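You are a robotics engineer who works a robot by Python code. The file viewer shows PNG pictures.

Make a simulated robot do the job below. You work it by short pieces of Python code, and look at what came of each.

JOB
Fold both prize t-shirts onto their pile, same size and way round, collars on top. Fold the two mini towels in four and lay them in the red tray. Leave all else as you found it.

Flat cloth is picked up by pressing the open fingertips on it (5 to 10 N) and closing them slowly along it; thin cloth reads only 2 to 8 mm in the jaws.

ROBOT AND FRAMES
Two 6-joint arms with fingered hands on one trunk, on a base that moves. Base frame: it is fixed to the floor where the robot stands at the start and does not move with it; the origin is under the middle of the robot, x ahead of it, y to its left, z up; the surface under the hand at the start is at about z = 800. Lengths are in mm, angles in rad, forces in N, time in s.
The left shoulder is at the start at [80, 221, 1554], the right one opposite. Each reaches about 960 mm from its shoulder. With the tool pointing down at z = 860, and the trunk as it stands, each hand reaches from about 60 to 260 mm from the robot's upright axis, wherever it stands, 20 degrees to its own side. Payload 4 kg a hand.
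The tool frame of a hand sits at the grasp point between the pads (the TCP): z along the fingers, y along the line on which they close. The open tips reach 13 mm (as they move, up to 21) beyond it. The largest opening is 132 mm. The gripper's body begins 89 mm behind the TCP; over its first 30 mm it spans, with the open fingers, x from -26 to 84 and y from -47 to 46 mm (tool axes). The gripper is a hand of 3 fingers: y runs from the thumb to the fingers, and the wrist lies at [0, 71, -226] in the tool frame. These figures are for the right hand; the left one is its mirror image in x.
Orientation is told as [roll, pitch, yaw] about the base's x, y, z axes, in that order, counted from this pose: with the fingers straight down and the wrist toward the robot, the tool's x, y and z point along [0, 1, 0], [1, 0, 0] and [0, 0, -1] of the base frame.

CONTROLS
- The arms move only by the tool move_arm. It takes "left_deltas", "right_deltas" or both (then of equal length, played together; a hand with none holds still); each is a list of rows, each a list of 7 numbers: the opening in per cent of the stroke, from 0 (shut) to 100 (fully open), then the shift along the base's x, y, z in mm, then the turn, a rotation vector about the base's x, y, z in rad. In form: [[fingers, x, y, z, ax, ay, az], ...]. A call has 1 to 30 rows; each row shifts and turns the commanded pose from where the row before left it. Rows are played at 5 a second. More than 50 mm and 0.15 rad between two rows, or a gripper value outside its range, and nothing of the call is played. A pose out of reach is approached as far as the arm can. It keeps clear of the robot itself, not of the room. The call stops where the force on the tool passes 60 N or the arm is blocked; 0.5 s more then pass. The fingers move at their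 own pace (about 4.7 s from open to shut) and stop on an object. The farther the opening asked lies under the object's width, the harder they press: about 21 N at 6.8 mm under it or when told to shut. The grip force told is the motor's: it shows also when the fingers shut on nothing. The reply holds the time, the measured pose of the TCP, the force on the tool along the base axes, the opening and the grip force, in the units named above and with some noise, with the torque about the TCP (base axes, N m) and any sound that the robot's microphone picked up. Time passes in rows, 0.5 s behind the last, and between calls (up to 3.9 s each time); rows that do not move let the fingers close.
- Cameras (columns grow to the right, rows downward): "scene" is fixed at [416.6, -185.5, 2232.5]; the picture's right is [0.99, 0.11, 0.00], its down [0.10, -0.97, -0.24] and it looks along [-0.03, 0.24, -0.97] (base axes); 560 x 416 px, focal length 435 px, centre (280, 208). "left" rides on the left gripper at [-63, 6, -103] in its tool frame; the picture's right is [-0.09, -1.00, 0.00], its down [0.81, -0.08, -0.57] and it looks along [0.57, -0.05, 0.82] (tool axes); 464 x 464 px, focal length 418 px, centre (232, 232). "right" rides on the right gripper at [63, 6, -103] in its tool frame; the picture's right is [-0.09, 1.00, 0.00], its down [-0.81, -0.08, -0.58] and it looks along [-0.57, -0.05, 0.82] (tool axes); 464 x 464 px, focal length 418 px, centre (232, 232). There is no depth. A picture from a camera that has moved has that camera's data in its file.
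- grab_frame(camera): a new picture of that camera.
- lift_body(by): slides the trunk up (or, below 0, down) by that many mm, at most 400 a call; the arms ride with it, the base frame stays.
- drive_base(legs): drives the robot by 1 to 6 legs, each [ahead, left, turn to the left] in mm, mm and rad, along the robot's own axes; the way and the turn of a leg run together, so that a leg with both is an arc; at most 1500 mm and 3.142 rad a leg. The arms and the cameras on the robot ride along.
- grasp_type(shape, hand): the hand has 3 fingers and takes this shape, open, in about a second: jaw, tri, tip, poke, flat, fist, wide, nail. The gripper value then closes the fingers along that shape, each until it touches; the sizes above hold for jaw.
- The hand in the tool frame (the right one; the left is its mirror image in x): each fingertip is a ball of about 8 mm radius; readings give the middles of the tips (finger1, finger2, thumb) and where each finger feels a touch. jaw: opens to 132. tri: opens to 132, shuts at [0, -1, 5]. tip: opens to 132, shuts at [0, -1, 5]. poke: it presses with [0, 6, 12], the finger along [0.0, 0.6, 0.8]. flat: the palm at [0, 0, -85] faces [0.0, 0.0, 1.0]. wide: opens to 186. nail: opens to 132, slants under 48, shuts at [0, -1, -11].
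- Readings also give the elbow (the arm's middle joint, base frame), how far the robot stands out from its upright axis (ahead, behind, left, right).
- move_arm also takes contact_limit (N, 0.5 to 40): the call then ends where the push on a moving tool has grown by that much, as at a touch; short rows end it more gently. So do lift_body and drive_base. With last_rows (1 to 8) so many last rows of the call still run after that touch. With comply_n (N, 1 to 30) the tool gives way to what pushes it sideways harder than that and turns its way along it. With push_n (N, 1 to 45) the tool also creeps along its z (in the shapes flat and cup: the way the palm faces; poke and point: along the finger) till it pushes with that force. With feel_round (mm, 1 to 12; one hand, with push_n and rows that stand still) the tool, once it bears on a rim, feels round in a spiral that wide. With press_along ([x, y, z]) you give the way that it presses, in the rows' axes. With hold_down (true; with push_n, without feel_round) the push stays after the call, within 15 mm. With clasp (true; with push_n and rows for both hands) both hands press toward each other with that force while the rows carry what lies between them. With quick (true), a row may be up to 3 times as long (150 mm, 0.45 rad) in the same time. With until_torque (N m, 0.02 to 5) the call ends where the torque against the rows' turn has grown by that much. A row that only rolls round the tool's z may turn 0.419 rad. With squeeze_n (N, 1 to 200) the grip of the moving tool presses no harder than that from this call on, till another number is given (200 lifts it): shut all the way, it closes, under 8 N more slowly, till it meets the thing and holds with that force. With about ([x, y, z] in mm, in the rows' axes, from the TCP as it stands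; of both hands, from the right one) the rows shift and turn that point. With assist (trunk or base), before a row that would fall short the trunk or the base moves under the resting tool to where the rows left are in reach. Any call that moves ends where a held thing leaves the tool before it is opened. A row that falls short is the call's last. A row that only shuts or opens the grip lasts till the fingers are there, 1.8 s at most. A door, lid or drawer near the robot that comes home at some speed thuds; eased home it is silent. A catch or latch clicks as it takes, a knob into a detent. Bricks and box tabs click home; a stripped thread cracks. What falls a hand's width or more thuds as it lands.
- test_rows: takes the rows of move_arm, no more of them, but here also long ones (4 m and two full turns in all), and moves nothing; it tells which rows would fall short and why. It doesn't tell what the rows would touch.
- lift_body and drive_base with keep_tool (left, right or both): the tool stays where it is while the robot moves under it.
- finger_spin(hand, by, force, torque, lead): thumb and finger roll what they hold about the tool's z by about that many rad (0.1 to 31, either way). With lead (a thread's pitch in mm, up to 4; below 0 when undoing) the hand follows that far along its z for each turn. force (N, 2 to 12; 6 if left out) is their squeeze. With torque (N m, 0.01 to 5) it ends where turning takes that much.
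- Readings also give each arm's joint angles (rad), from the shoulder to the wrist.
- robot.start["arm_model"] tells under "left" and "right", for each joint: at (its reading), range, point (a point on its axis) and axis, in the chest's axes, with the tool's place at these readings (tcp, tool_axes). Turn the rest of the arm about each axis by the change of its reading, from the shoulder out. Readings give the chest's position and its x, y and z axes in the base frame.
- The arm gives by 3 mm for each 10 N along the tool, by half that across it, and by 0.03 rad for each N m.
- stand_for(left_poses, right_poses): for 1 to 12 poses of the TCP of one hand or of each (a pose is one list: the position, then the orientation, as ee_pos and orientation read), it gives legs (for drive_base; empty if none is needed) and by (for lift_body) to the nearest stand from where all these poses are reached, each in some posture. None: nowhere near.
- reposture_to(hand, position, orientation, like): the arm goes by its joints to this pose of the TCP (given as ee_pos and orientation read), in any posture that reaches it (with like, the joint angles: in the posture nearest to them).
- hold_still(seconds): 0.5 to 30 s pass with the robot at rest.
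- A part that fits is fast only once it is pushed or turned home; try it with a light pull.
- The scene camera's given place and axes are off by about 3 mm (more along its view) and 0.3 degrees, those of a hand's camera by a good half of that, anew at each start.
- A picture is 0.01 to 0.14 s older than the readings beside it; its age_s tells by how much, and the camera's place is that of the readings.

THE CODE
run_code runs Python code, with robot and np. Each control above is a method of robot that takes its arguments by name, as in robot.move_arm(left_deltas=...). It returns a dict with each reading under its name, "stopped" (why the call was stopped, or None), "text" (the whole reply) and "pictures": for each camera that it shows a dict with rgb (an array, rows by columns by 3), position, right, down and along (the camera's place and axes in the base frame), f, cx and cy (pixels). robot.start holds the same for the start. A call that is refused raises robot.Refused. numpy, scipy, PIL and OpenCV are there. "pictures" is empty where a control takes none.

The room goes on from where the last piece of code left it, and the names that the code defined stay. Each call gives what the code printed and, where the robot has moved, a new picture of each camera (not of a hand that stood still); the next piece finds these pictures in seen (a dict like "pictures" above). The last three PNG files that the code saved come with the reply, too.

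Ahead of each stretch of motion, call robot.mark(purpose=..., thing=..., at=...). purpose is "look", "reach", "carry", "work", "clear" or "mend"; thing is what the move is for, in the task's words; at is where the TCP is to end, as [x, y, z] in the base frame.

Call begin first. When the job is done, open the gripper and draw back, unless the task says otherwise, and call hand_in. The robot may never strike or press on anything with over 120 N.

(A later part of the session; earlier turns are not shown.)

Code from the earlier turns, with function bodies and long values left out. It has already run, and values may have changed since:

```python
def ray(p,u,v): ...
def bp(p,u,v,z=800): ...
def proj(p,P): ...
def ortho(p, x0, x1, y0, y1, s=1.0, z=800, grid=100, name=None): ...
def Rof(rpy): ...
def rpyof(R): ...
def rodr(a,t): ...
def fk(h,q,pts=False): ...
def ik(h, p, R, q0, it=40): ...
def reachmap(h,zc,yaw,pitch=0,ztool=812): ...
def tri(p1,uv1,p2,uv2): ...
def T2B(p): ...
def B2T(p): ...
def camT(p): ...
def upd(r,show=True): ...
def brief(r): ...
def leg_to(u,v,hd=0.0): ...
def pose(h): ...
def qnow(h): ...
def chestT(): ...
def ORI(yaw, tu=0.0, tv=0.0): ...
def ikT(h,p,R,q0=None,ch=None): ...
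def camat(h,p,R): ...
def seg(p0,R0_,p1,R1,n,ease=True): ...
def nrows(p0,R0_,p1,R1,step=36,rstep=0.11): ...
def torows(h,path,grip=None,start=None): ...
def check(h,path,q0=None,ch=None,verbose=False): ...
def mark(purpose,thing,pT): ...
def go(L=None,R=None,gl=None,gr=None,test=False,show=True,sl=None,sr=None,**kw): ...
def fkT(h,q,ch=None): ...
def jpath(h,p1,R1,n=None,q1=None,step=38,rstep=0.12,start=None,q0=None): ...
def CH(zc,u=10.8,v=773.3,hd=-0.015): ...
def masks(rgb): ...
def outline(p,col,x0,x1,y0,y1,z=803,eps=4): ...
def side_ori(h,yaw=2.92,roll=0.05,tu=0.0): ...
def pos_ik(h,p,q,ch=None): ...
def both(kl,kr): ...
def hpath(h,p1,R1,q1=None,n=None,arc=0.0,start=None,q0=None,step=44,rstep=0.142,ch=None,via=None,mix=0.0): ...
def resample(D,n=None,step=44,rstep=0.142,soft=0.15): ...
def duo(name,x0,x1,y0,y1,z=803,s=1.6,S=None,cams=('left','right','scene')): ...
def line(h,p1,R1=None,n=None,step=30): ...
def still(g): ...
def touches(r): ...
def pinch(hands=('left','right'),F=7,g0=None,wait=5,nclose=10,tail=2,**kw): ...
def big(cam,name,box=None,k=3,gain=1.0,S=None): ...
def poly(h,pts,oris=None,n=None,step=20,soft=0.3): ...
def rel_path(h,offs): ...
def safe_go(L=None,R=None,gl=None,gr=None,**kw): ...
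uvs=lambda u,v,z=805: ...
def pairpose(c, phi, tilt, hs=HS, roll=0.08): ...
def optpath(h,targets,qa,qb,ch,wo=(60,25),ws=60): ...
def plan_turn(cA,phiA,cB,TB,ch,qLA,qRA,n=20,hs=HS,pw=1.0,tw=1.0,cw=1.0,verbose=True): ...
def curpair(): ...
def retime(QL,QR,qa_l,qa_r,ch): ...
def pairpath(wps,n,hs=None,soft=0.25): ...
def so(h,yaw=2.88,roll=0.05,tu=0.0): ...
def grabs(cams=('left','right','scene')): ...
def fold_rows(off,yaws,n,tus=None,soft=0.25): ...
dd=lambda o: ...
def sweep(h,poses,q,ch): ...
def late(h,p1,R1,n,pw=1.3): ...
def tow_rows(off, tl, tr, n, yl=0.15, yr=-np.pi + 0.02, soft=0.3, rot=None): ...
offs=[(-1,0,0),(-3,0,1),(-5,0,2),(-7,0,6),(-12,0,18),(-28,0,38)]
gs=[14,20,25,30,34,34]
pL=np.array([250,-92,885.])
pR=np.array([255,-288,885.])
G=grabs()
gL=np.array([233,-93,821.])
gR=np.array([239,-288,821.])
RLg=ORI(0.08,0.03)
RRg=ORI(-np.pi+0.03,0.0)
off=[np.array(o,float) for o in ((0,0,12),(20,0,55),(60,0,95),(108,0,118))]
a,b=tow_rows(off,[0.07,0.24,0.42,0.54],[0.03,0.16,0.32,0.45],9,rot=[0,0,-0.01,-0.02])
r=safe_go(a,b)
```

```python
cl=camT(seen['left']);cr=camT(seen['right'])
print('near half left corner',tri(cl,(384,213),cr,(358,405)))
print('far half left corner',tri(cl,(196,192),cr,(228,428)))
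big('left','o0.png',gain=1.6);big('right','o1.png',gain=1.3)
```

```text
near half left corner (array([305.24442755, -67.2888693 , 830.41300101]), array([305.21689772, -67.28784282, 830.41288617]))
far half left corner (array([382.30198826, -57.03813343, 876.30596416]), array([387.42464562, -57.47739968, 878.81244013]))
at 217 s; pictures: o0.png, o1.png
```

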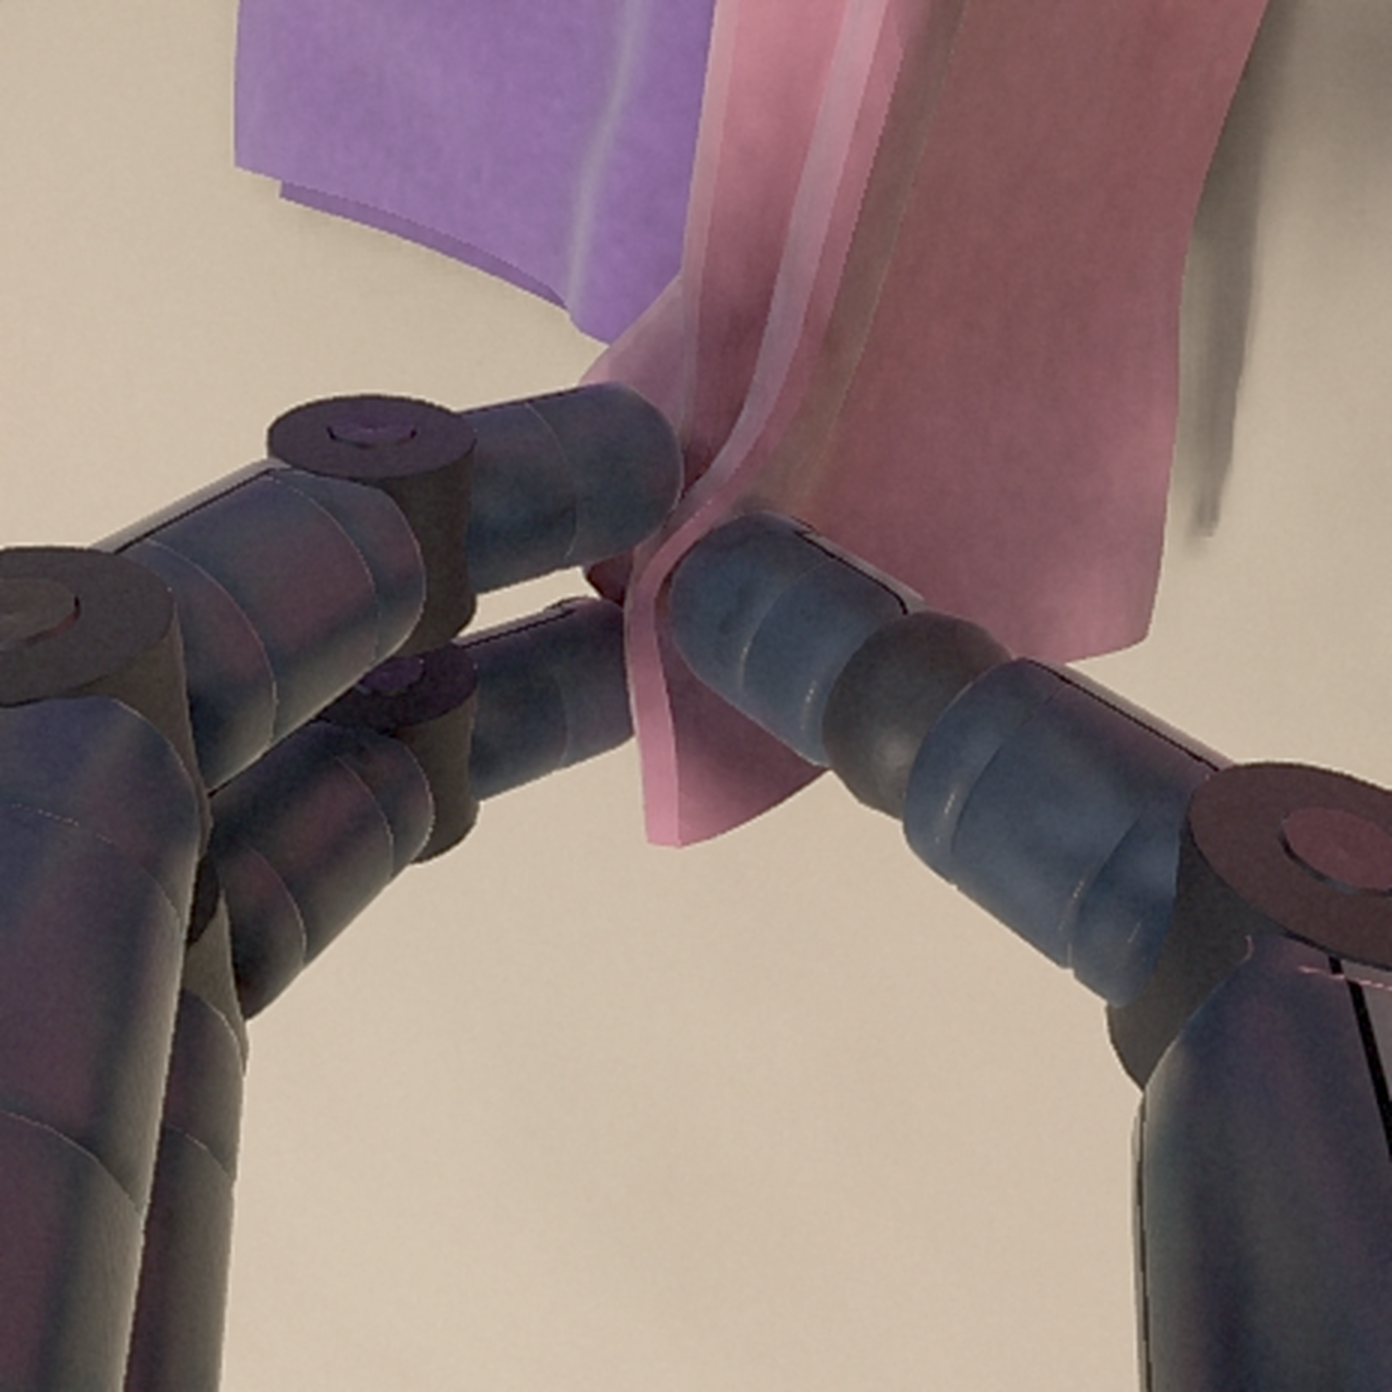

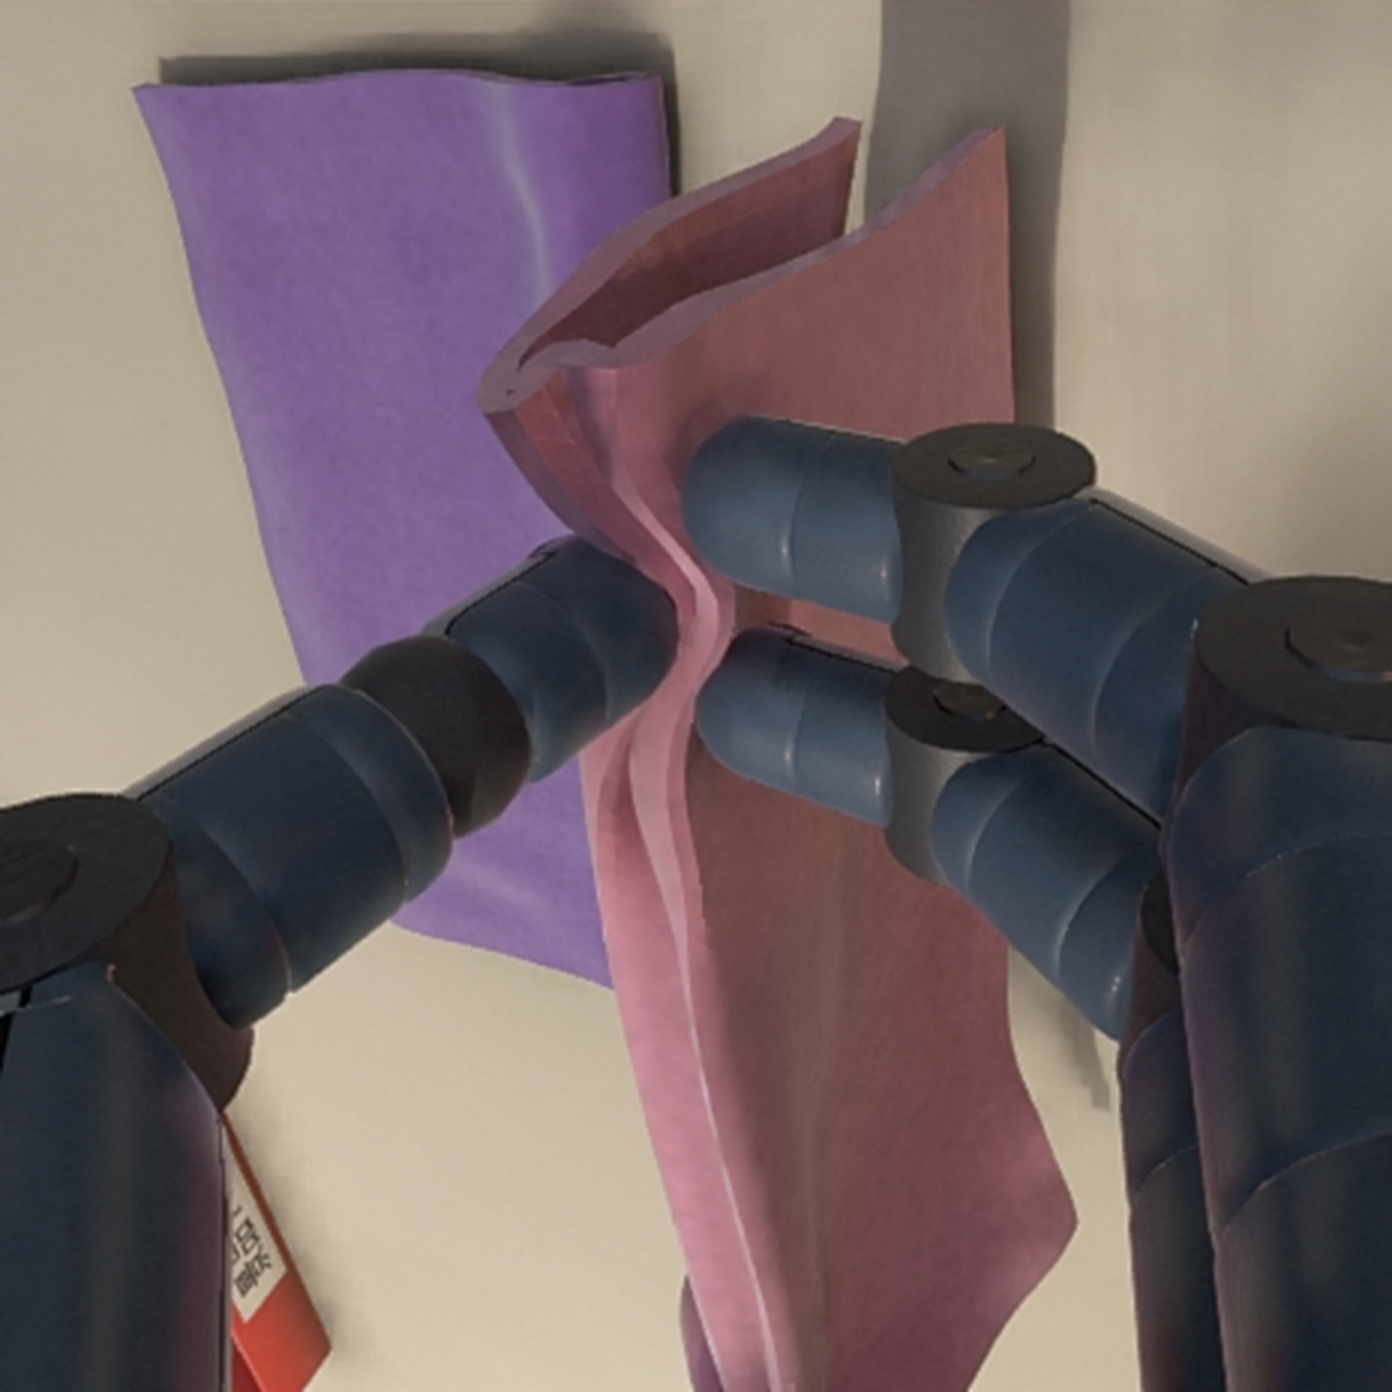

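```python
off=[np.array(o,float) for o in ((104,0,100),(72,0,88),(35,0,58),(2,0,26),(-14,0,9))]
a,b=tow_rows(off,[0.54,0.52,0.45,0.37,0.33],[0.43,0.38,0.3,0.22,0.18],13,rot=[-0.02]*5)
mark('work','pink mini towel, first fold',a[-1][0])
r=safe_go(a,b)
```

```text
left (np.True_, np.float64(0.067), np.float64(0.03))
right (np.True_, np.float64(0.393), np.float64(0.03))
t 220.7 stopped: None
  left T [218.5 -93.2 823.5] rpyT [-0.049 -0.326  0.164] F [-0.1 -0.4 -0.1] gap 8.0 grip 20.5 q [-0.778, -0.035, 0.0, 1.716, 0.367, -1.777, 1.216]
  right T [ 220.3 -287.2  823.5] rpyT [ 3.000e-03  1.800e-01 -3.119e+00] F [0.3 0.3 1.3] gap 10.2 grip 20.5 q [0.192, -0.433, 0.0, 1.979, 0.496, -0.784, 2.47]
  base T [-114.    37.1] head -0.236 chest [-100.8, 60.7, 1435.9]
at 221 s; pictures: scene, right, left
```

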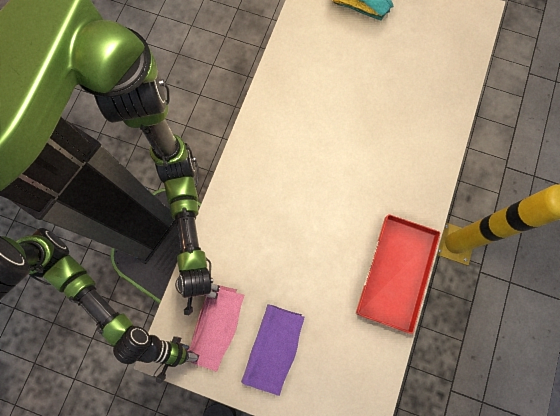

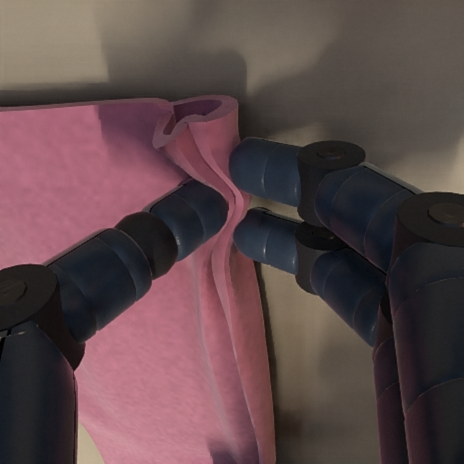

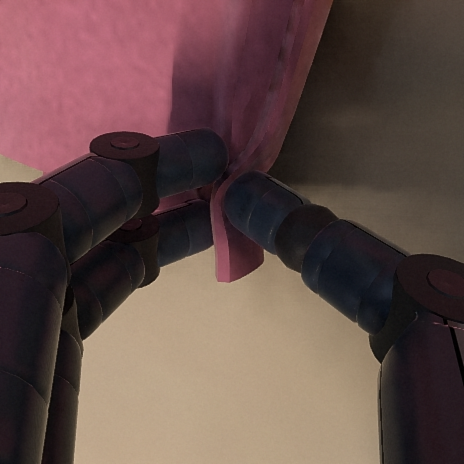

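```python
offs=[(-1,0,0),(-3,0,1),(-5,0,2),(-6,0,6),(-5,0,18),(4,0,42),(22,0,66)]
gs=[12,19,25,30,34,36,38]
mark('clear','pink mini towel',pose('left')[0]+offs[-1])
a=rel_path('left',offs);b=rel_path('right',offs)
a[-1]=(a[-1][0],ORI(0.28,0.36));b[-1]=(b[-1][0]+[-10,-14,0],b[-1][1])
r=safe_go(a,b,gs,[min(g,34) for g in gs])
G=grabs()
duo('o0.png',160,420,-350,-20,z=807,s=2.4,S=G)
```

```text
left (np.True_, np.float64(0.113), np.float64(0.08))
right (np.True_, np.float64(0.431), np.float64(0.09))
t 222.6 stopped: None
  left T [240.7 -92.9 889.5] rpyT [-0.105 -0.344  0.297] F [-0.1  0.1 -1.6] gap 49.6 grip 0.0 q [-0.733, -0.021, 0.0, 1.892, 0.382, -1.876, 1.332]
  right T [ 232.  -301.5  889.4] rpyT [ 0.004  0.178 -3.118] F [-0.1 -0.  -0.3] gap 42.8 grip 0.1 q [0.227, -0.393, 0.0, 2.145, 0.447, -0.984, 2.553]
  base T [-114.    37.1] head -0.236 chest [-100.6, 60.7, 1435.9]
at 223 s; pictures: scene, right, left, o0.png
```

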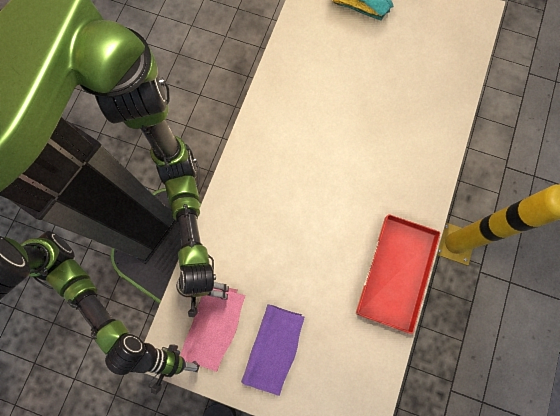

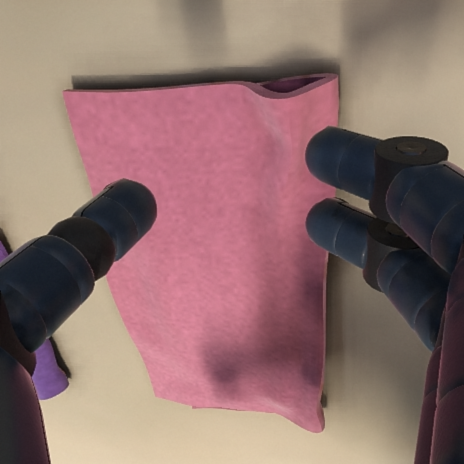

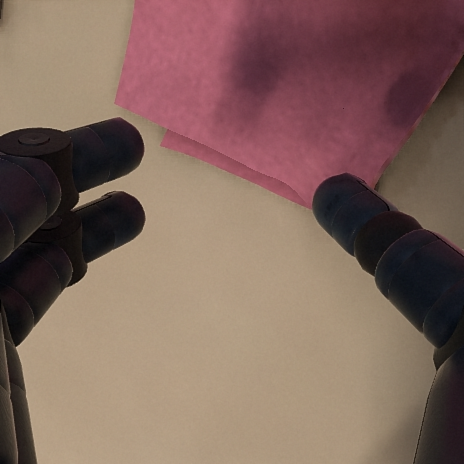

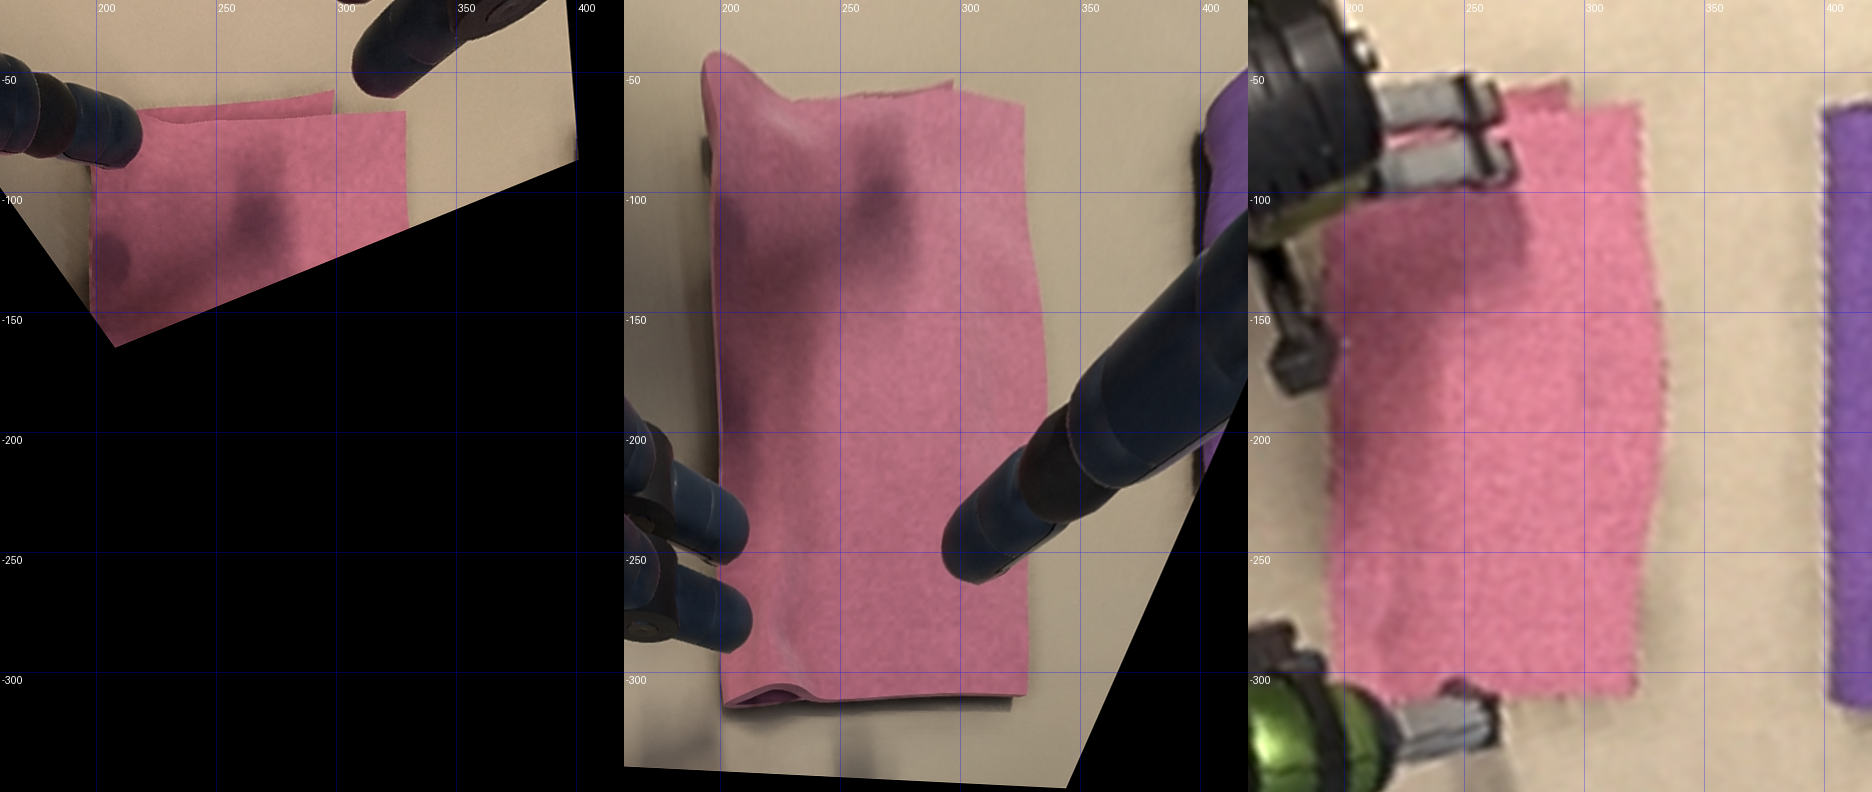

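```python
gL=np.array([316,-98,821.]);H90=np.pi/2
R90=ORI(H90,0,0.0)
a=hpath('left',gL+[0,0,30],R90,arc=8);n=len(a)
a=resample([pose('left')]+a+[(gL,R90)],n=n+2,soft=0.2);n=len(a)
b=poly('right',[[222,-362,935]],[ORI(-np.pi+0.1,0.12)],n=n)
gg=np.r_[np.linspace(38,28,n-2),28,28]
mark('mend','pink mini towel, overhanging corner',gL)
r=safe_go(a,b,gg,34)
```

```text
left (np.True_, np.float64(0.169), np.float64(0.08))
right (np.True_, np.float64(0.378), np.float64(0.03))
t 225.8 stopped: None
  left T [315.2 -98.  821.2] rpyT [ 0.002 -0.002  1.566] F [0.1 0.2 0.3] gap 38.0 grip 0.1 q [-0.476, 0.033, 0.0, 1.604, 0.55, -1.196, 2.194]
  right T [ 222.6 -362.6  934.8] rpyT [ 0.012  0.122 -3.042] F [0.5 0.5 0. ] gap 42.8 grip 0.0 q [0.44, -0.262, 0.0, 2.197, 0.552, -1.321, 2.391]
  base T [-114.    37.1] head -0.236 chest [-100.2, 60.3, 1435.9]
at 226 s; pictures: scene, right, left
```

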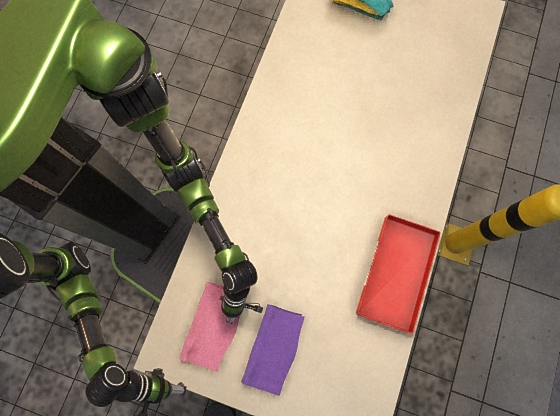

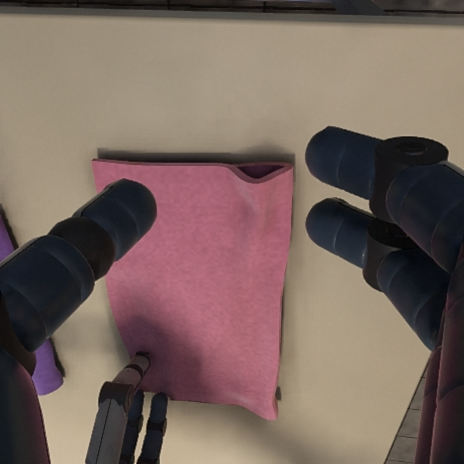

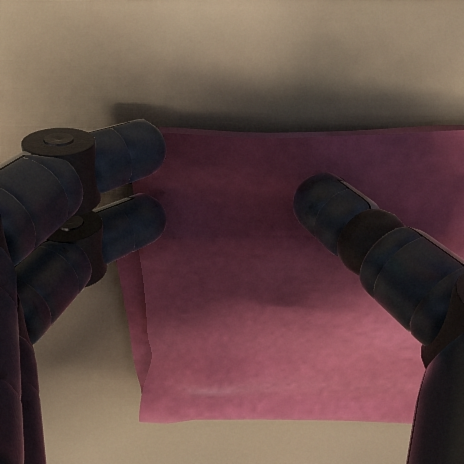

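```python
r=pinch(hands=('left',),F=6,wait=4,nclose=8,tail=1)
pl0=pose('left')[0]
assert r['left_finger_gap']>4
a=poly('left',[pl0+o for o in ([0,0,10],[-10,0,38],[-30,0,62])],n=6,soft=0.4)
r=safe_go(L=a)
G=grabs();big('right','o0.png',box=(40,120,340,464),k=4,gain=1.2,S=G);big('left','o1.png',k=2,gain=1.7,S=G)
```

```text
t 230.6 stopped: None
  left T [315.8 -98.7 814.4] rpyT [ 0.    -0.002  1.566] F [0.  0.7 6.8] gap 10.8 grip 20.7 q [-0.476, 0.038, 0.0, 1.58, 0.555, -1.176, 2.182]
  right T [ 222.4 -362.3  935.1] rpyT [ 0.012  0.122 -3.042] F [0.4 0.3 0.4] gap 42.8 grip 0.0 q [0.44, -0.26, 0.0, 2.197, 0.552, -1.321, 2.393]
  base T [-114.    37.2] head -0.236 chest [-100.8, 60.9, 1435.9]
    left_fingertips: [[-11.6, 9.3, 2.9], [11.5, 8.7, 2.9], [-0.5, -7.1, 0.5]]
    right_fingertips: [[12.1, 30.8, 5.7], [-12.1, 29.7, 4.7], [0.6, -31.1, 5.1]]
left (np.True_, np.float64(0.68), np.float64(0.05))
t 232.4 stopped: None
  left T [286.  -98.  873.4] rpyT [ 0.    -0.002  1.566] F [-0.1 -0.1 -0.3] gap 10.0 grip 20.9 q [-0.527, -0.019, 0.0, 1.815, 0.501, -1.306, 2.323]
  right T [ 222.4 -362.5  935.1] rpyT [ 0.012  0.12  -3.042] F [0.2 0.4 0.1] gap 42.8 grip 0.0 q [0.44, -0.262, 0.0, 2.199, 0.552, -1.321, 2.391]
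  base T [-114.    37.1] head -0.236 chest [-100.3, 60.4, 1435.9]
at 233 s; pictures: scene, left, o0.png, o1.png
```

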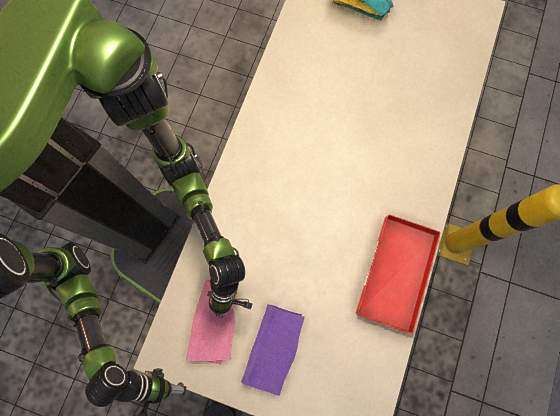

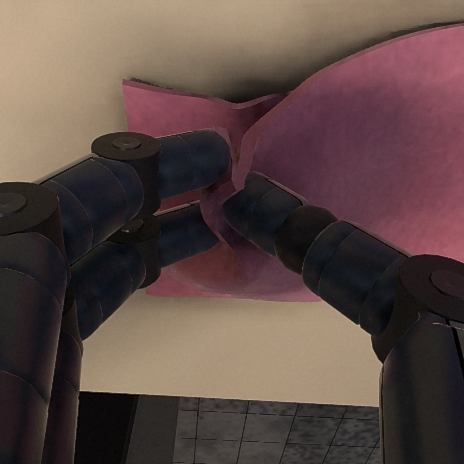

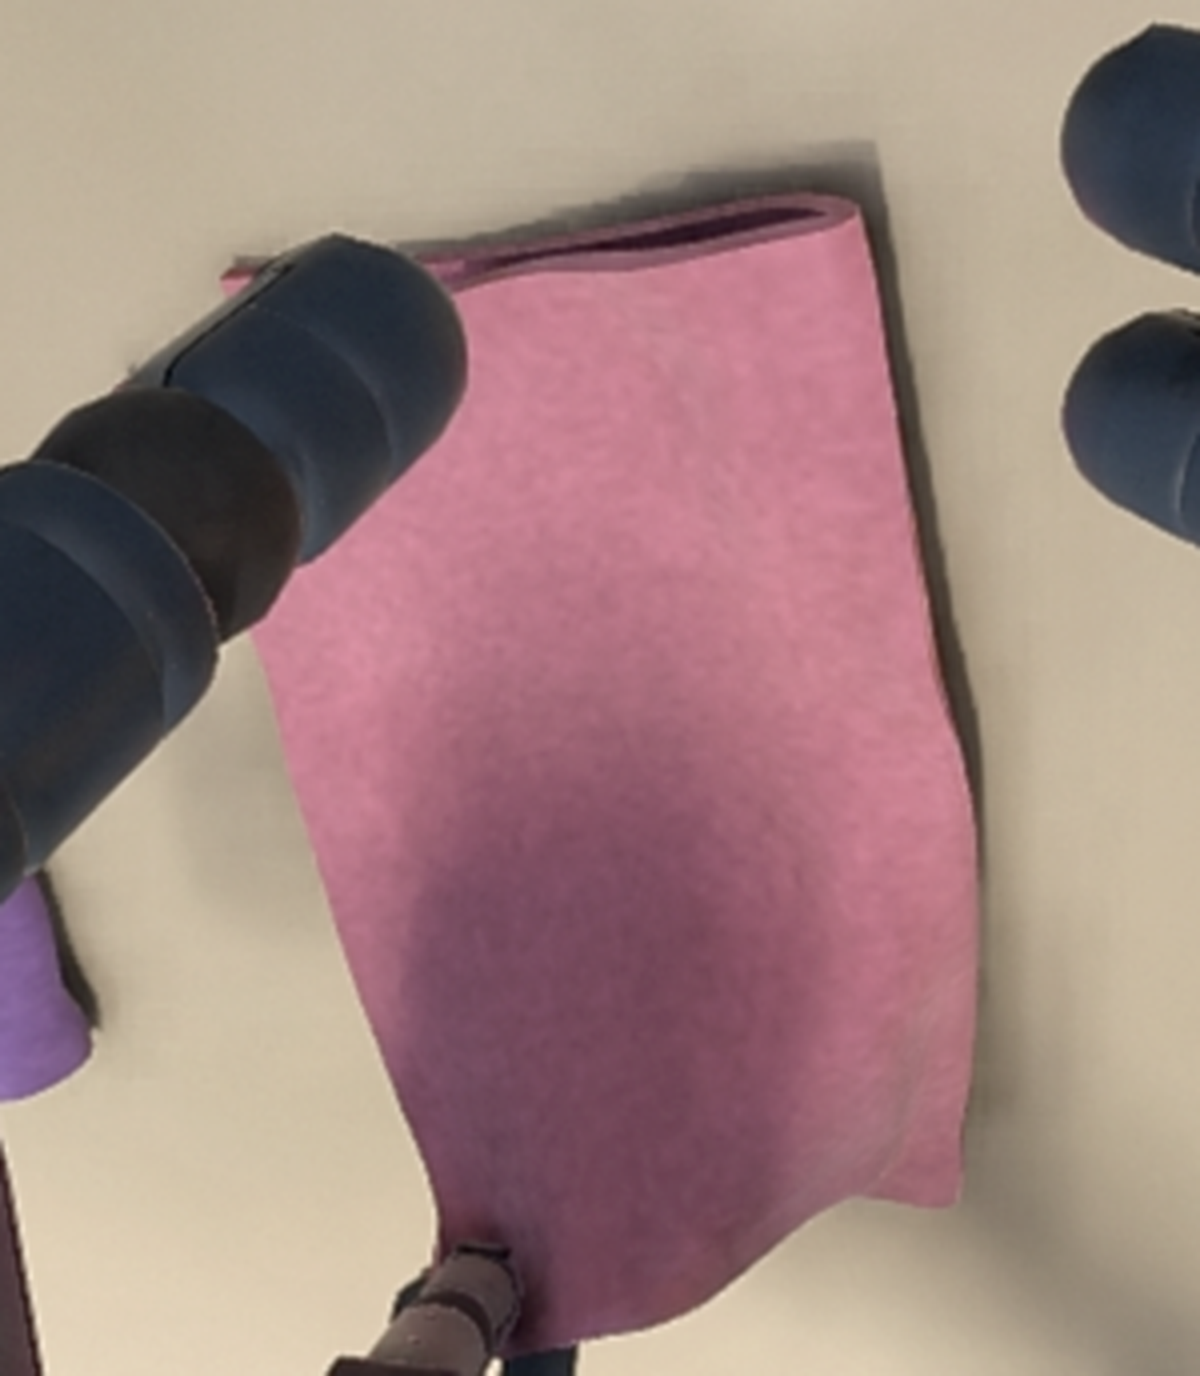

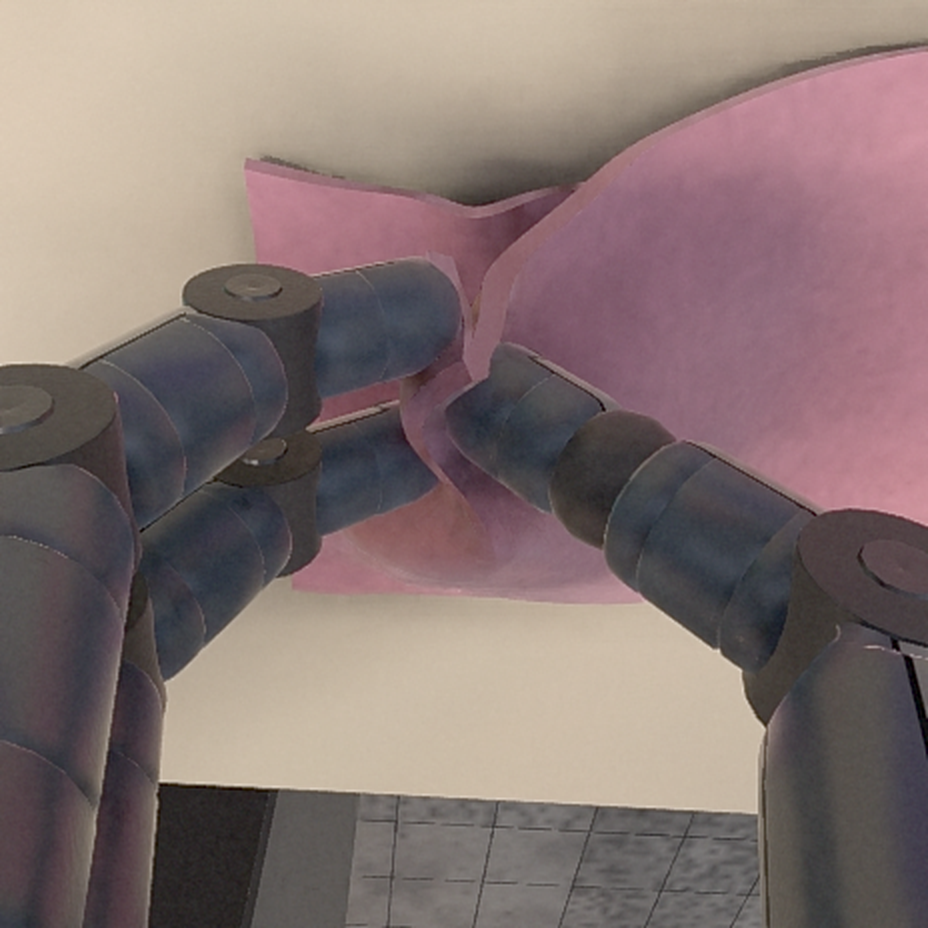

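```python
duo('o0.png',150,420,-350,-20,z=805,s=2.3,S=G)
cl=camT(G['left']);cr=camT(G['right'])
print('lower corner',bp(cl,123,83,805),'lower edge',bp(cl,170,95,805),bp(cl,147,294,805))
print('right end',bp(cr,40+222/4,120+278/4,805),bp(cr,40+860/4,120+212/4,815))
```

```text
lower corner [298.06879389 -53.26754136 805.        ] lower edge [294.98045159 -72.04426002 805.        ] [182.79170874 -59.72517526 805.        ]
right end [ 329.40024753 -286.63045939  805.        ] [ 223.13573528 -311.30335536  815.        ]
at 233 s; pictures: o0.png
```

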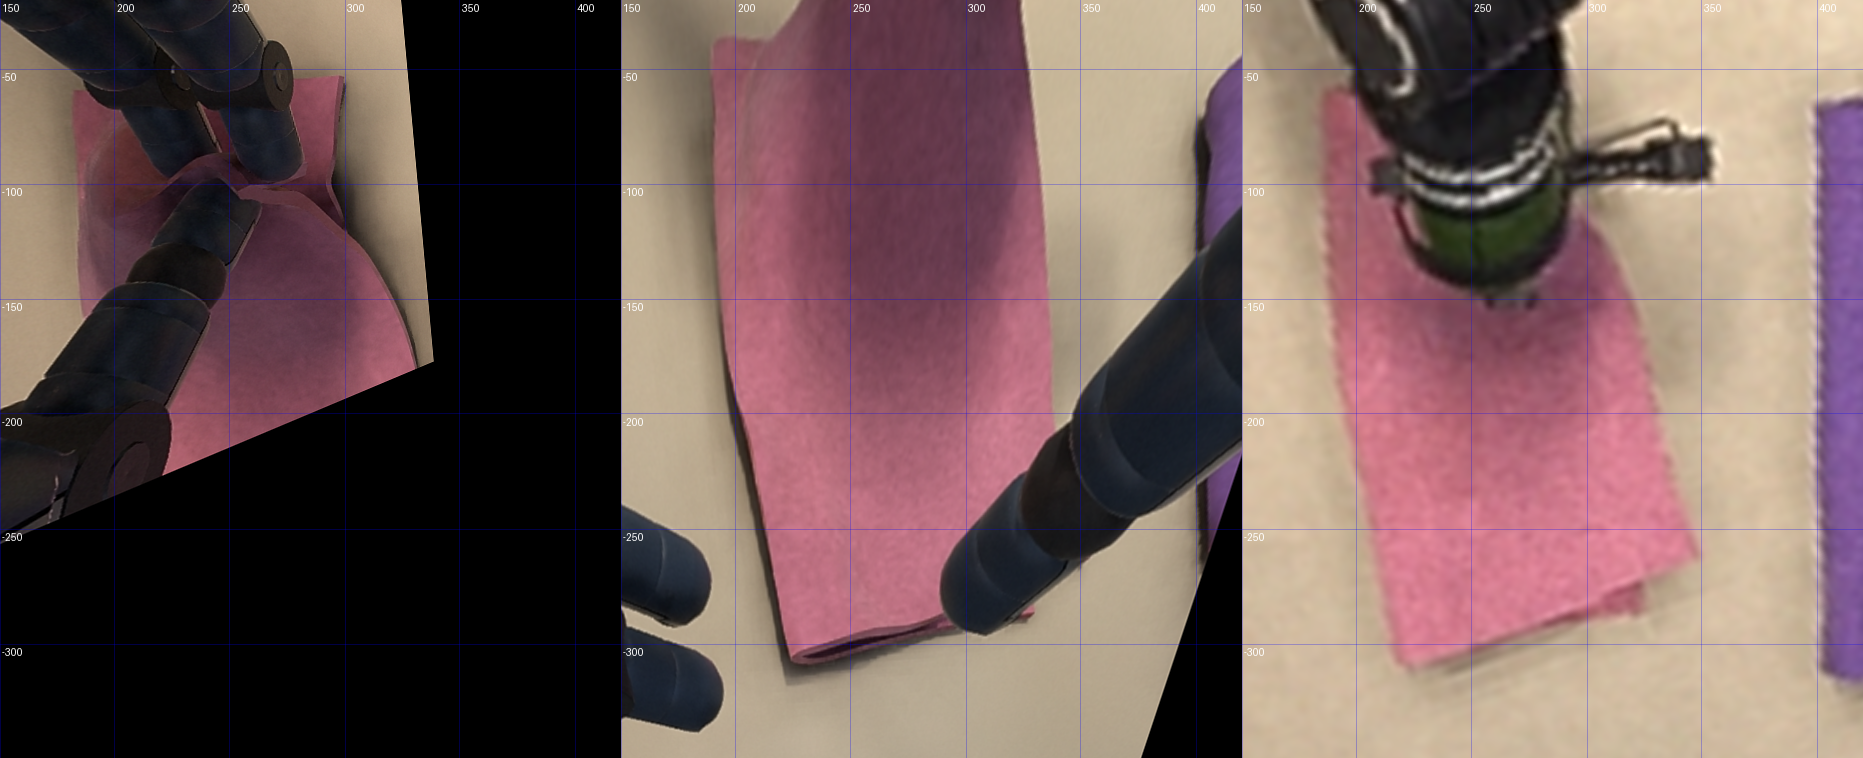

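```python
gR=np.array([331,-234,821.]);RRg=ORI(-H90+0.2)
print(ikT('right',gR,RRg,[0,0.2,1.5,0.6,-1.7,1.5]))
b=hpath('right',gR+[0,0,30],RRg,q1=[0,0.2,1.5,0.6,-1.7,1.5],via=[15,-15,10]);n=len(b)
b=resample([pose('right')]+b+[(gR,RRg)],n=n+2,soft=0.2);n=len(b)
a=poly('left',[pose('left')[0]+[3,-12,-14]],n=n)
gg=np.r_[np.linspace(34,28,n-2),28,28]
mark('mend','pink mini towel, other overhanging corner',gR)
r=safe_go(a,b,0,gg)
```

```text
(array([-1.76782098e-03,  1.83470859e-01,  1.41473520e+00,  6.53967798e-01,
       -1.87055059e+00,  1.24466338e+00]), np.True_, np.float64(0.13657940898246812))
left (np.True_, np.float64(0.686), np.float64(0.02))
right (np.True_, np.float64(0.07), np.float64(0.09))
t 236.3 stopped: None
  left T [ 288.3 -110.3  860.2] rpyT [ 0.    -0.002  1.566] F [-0.2  0.5  0.1] gap 10.0 grip 20.8 q [-0.548, 0.003, 0.0, 1.752, 0.497, -1.26, 2.32]
  right T [ 330.6 -233.9  821.1] rpyT [ 0.003  0.    -1.372] F [-0.4  0.4  0.8] gap 35.6 grip 0.0 q [0.0, 0.166, 0.0, 1.443, 0.656, -1.874, 1.246]
  base T [-114.    37.1] head -0.236 chest [-99.4, 60.1, 1435.9]
at 236 s; pictures: scene, right, left
```

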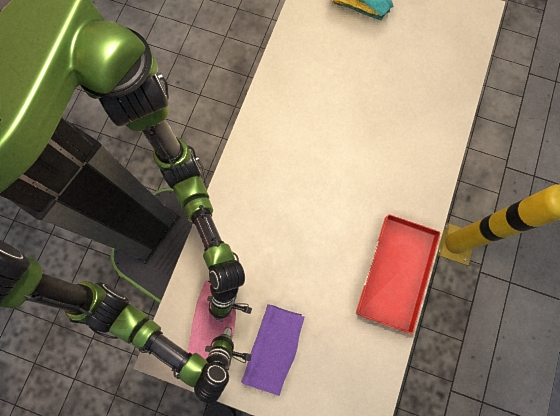

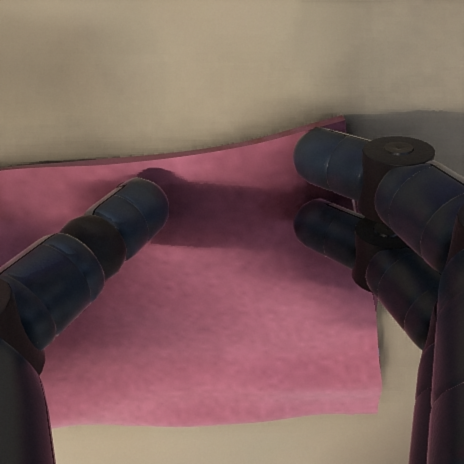

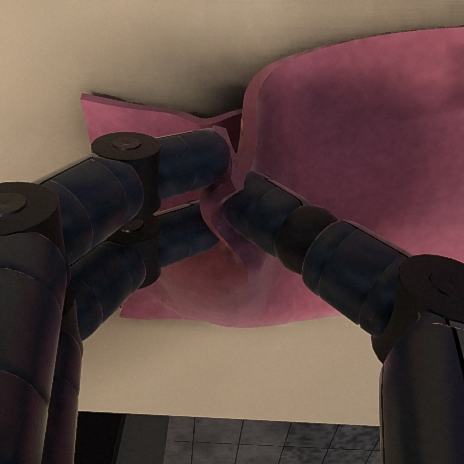

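```python
r=pinch(hands=('right',),F=6,wait=4,nclose=8,tail=1)
assert r['right_finger_gap']>4
pr0=pose('right')[0]
a=poly('left',[[272,-99,876]],[ORI(H90+0.13)],n=7,soft=0.4)
b=poly('right',[pr0+[-2,0,12],pr0+[-16,-4,42],[294,-243,876]],[ORI(-H90+0.2,0.02),ORI(-H90+0.16,0.08),ORI(-H90+0.13,0.12)],n=7,soft=0.4)
r=safe_go(a,b)
G=grabs();duo('o0.png',150,420,-350,-20,z=805,s=2.3,S=G)
```

```text
t 240.6 stopped: None
  left T [ 288.9 -110.5  859.5] rpyT [ 0.    -0.002  1.566] F [-0.2 -0.1  0. ] gap 10.0 grip 20.7 q [-0.546, 0.005, 0.0, 1.749, 0.499, -1.258, 2.318]
  right T [ 330.5 -233.5  815.4] rpyT [ 0.003  0.    -1.373] F [ 0.2 -0.1  5. ] gap 10.0 grip 20.8 q [0.0, 0.168, 0.0, 1.426, 0.653, -1.861, 1.237]
  base T [-114.    37.1] head -0.236 chest [-99.7, 60.3, 1435.9]
    left_fingertips: [[-11.8, 8.0, 3.3], [11.5, 8.7, 2.9], [-0.5, -7.1, 0.5]]
    right_fingertips: [[12.9, 9.1, 3.0], [-11.4, 9.1, 1.8], [-0.2, -7.0, 1.6]]
left (np.True_, np.float64(0.514), np.float64(0.03))
right (np.True_, np.float64(0.078), np.float64(0.07))
t 242.5 stopped: None
  left T [271.9 -99.6 876.4] rpyT [0.003 0.    1.703] F [ 0.9 -3.3 -0.5] gap 10.0 grip 21.1 q [-0.576, -0.058, 0.0, 1.866, 0.408, -1.236, 2.499]
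  right T [ 293.8 -242.   874.1] rpyT [ 0.12  -0.014 -1.438] F [-0.2  3.3  0.6] gap 9.6 grip 20.8 q [0.066, 0.002, 0.0, 1.792, 0.712, -1.93, 1.299]
  base T [-114.    37.2] head -0.236 chest [-100.1, 60.5, 1435.9]
at 243 s; pictures: scene, right, left, o0.png
```

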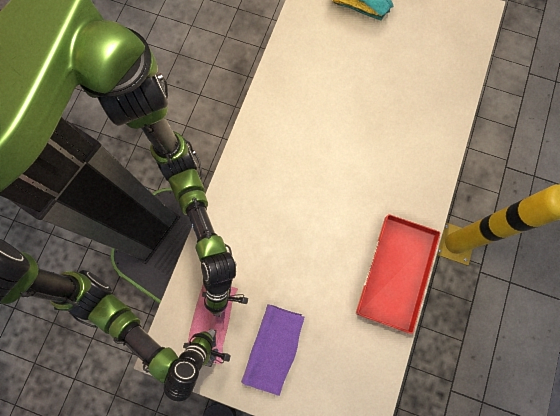

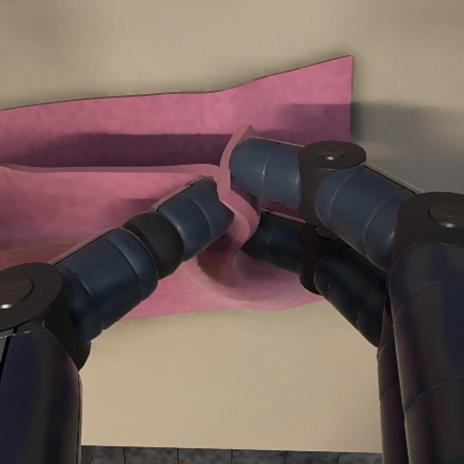

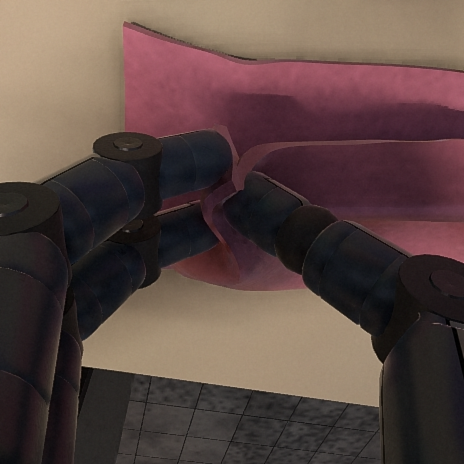

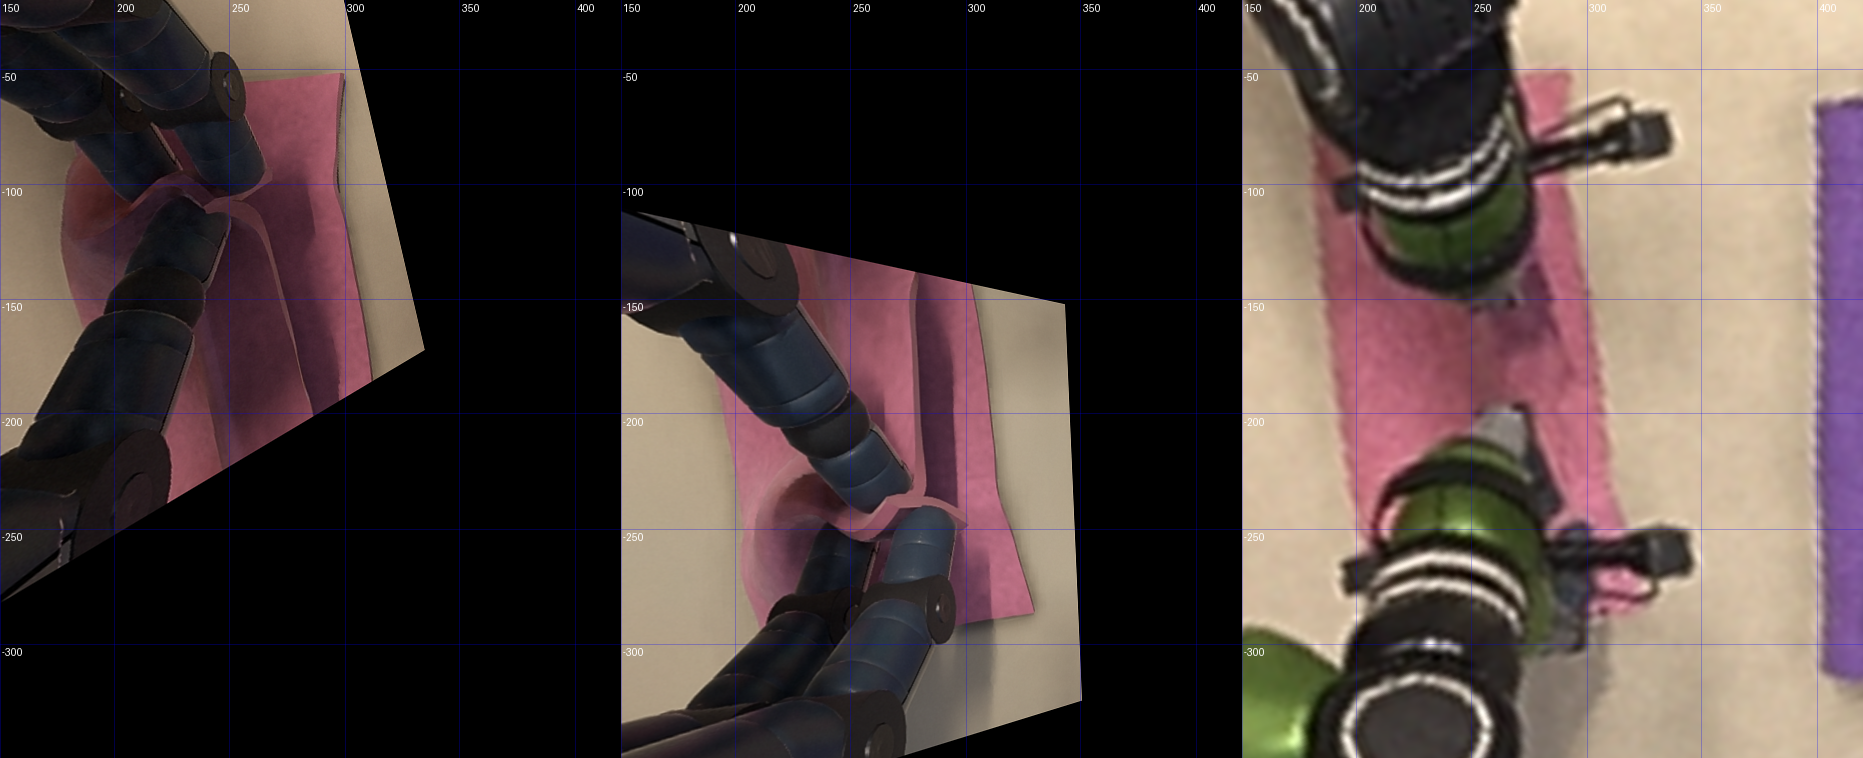

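```python
e=np.array([0.131,-0.991,0]);cc=np.array([299.6,-171,821.5])
RLm=ORI(H90+0.13);RRm=ORI(-H90+0.13,0.02)
a=poly('left',[cc-71.5*e+[-3,0,25],cc-71.5*e],[RLm,RLm],n=6,soft=0.5);b=poly('right',[cc+71.5*e+[-3,0,25],cc+71.5*e],[ORI(-H90+0.13,0.05),RRm],n=6,soft=0.5)
r=safe_go(a,b)
gs=[12,17,22,27,31,34,36];sh=[1,5,9,12,15,17,18];zz=[0,0,0,0,2,12,34]
a=rel_path('left',[-e*s+[0,0,z] for s,z in zip(sh,zz)]);b=rel_path('right',[e*s+[0,0,z] for s,z in zip(sh,zz)])
mark('clear','pink mini towel',a[-1][0])
r=safe_go(a,b,gs,gs)
G=grabs();duo('o0.png',150,420,-350,-20,z=808,s=2.3,S=G)
```

```text
left (np.True_, np.float64(0.524), np.float64(0.04))
right (np.True_, np.float64(0.087), np.float64(0.06))
t 244.3 stopped: None
  left T [290.1 -99.9 821.8] rpyT [-0.003 -0.002  1.704] F [-0.  -3.   0.9] gap 9.8 grip 21.2 q [-0.546, -0.033, 0.0, 1.681, 0.449, -1.1, 2.395]
  right T [ 308.7 -242.6  821.5] rpyT [ 0.016 -0.002 -1.441] F [-0.6  3.   1.3] gap 9.6 grip 20.8 q [0.04, 0.094, 0.0, 1.534, 0.667, -1.861, 1.276]
  base T [-114.    37.2] head -0.236 chest [-99.7, 60.4, 1435.9]
left (np.True_, np.float64(0.596), np.float64(0.06))
right (np.True_, np.float64(0.052), np.float64(0.06))
t 246.2 stopped: None
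  left T [287.4 -81.1 855.3] rpyT [-0.005 -0.002  1.704] F [-0.4 -0.1 -0.3] gap 46.8 grip 0.2 q [-0.515, -0.072, 0.0, 1.819, 0.445, -1.203, 2.41]
  right T [ 311.1 -260.6  855. ] rpyT [ 0.016 -0.003 -1.441] F [0.1 0.  0.2] gap 47.8 grip 0.0 q [0.079, 0.113, 0.0, 1.607, 0.679, -1.958, 1.306]
  base T [-114.    37.2] head -0.236 chest [-99.8, 60.5, 1435.9]
at 246 s; pictures: scene, right, left, o0.png
```

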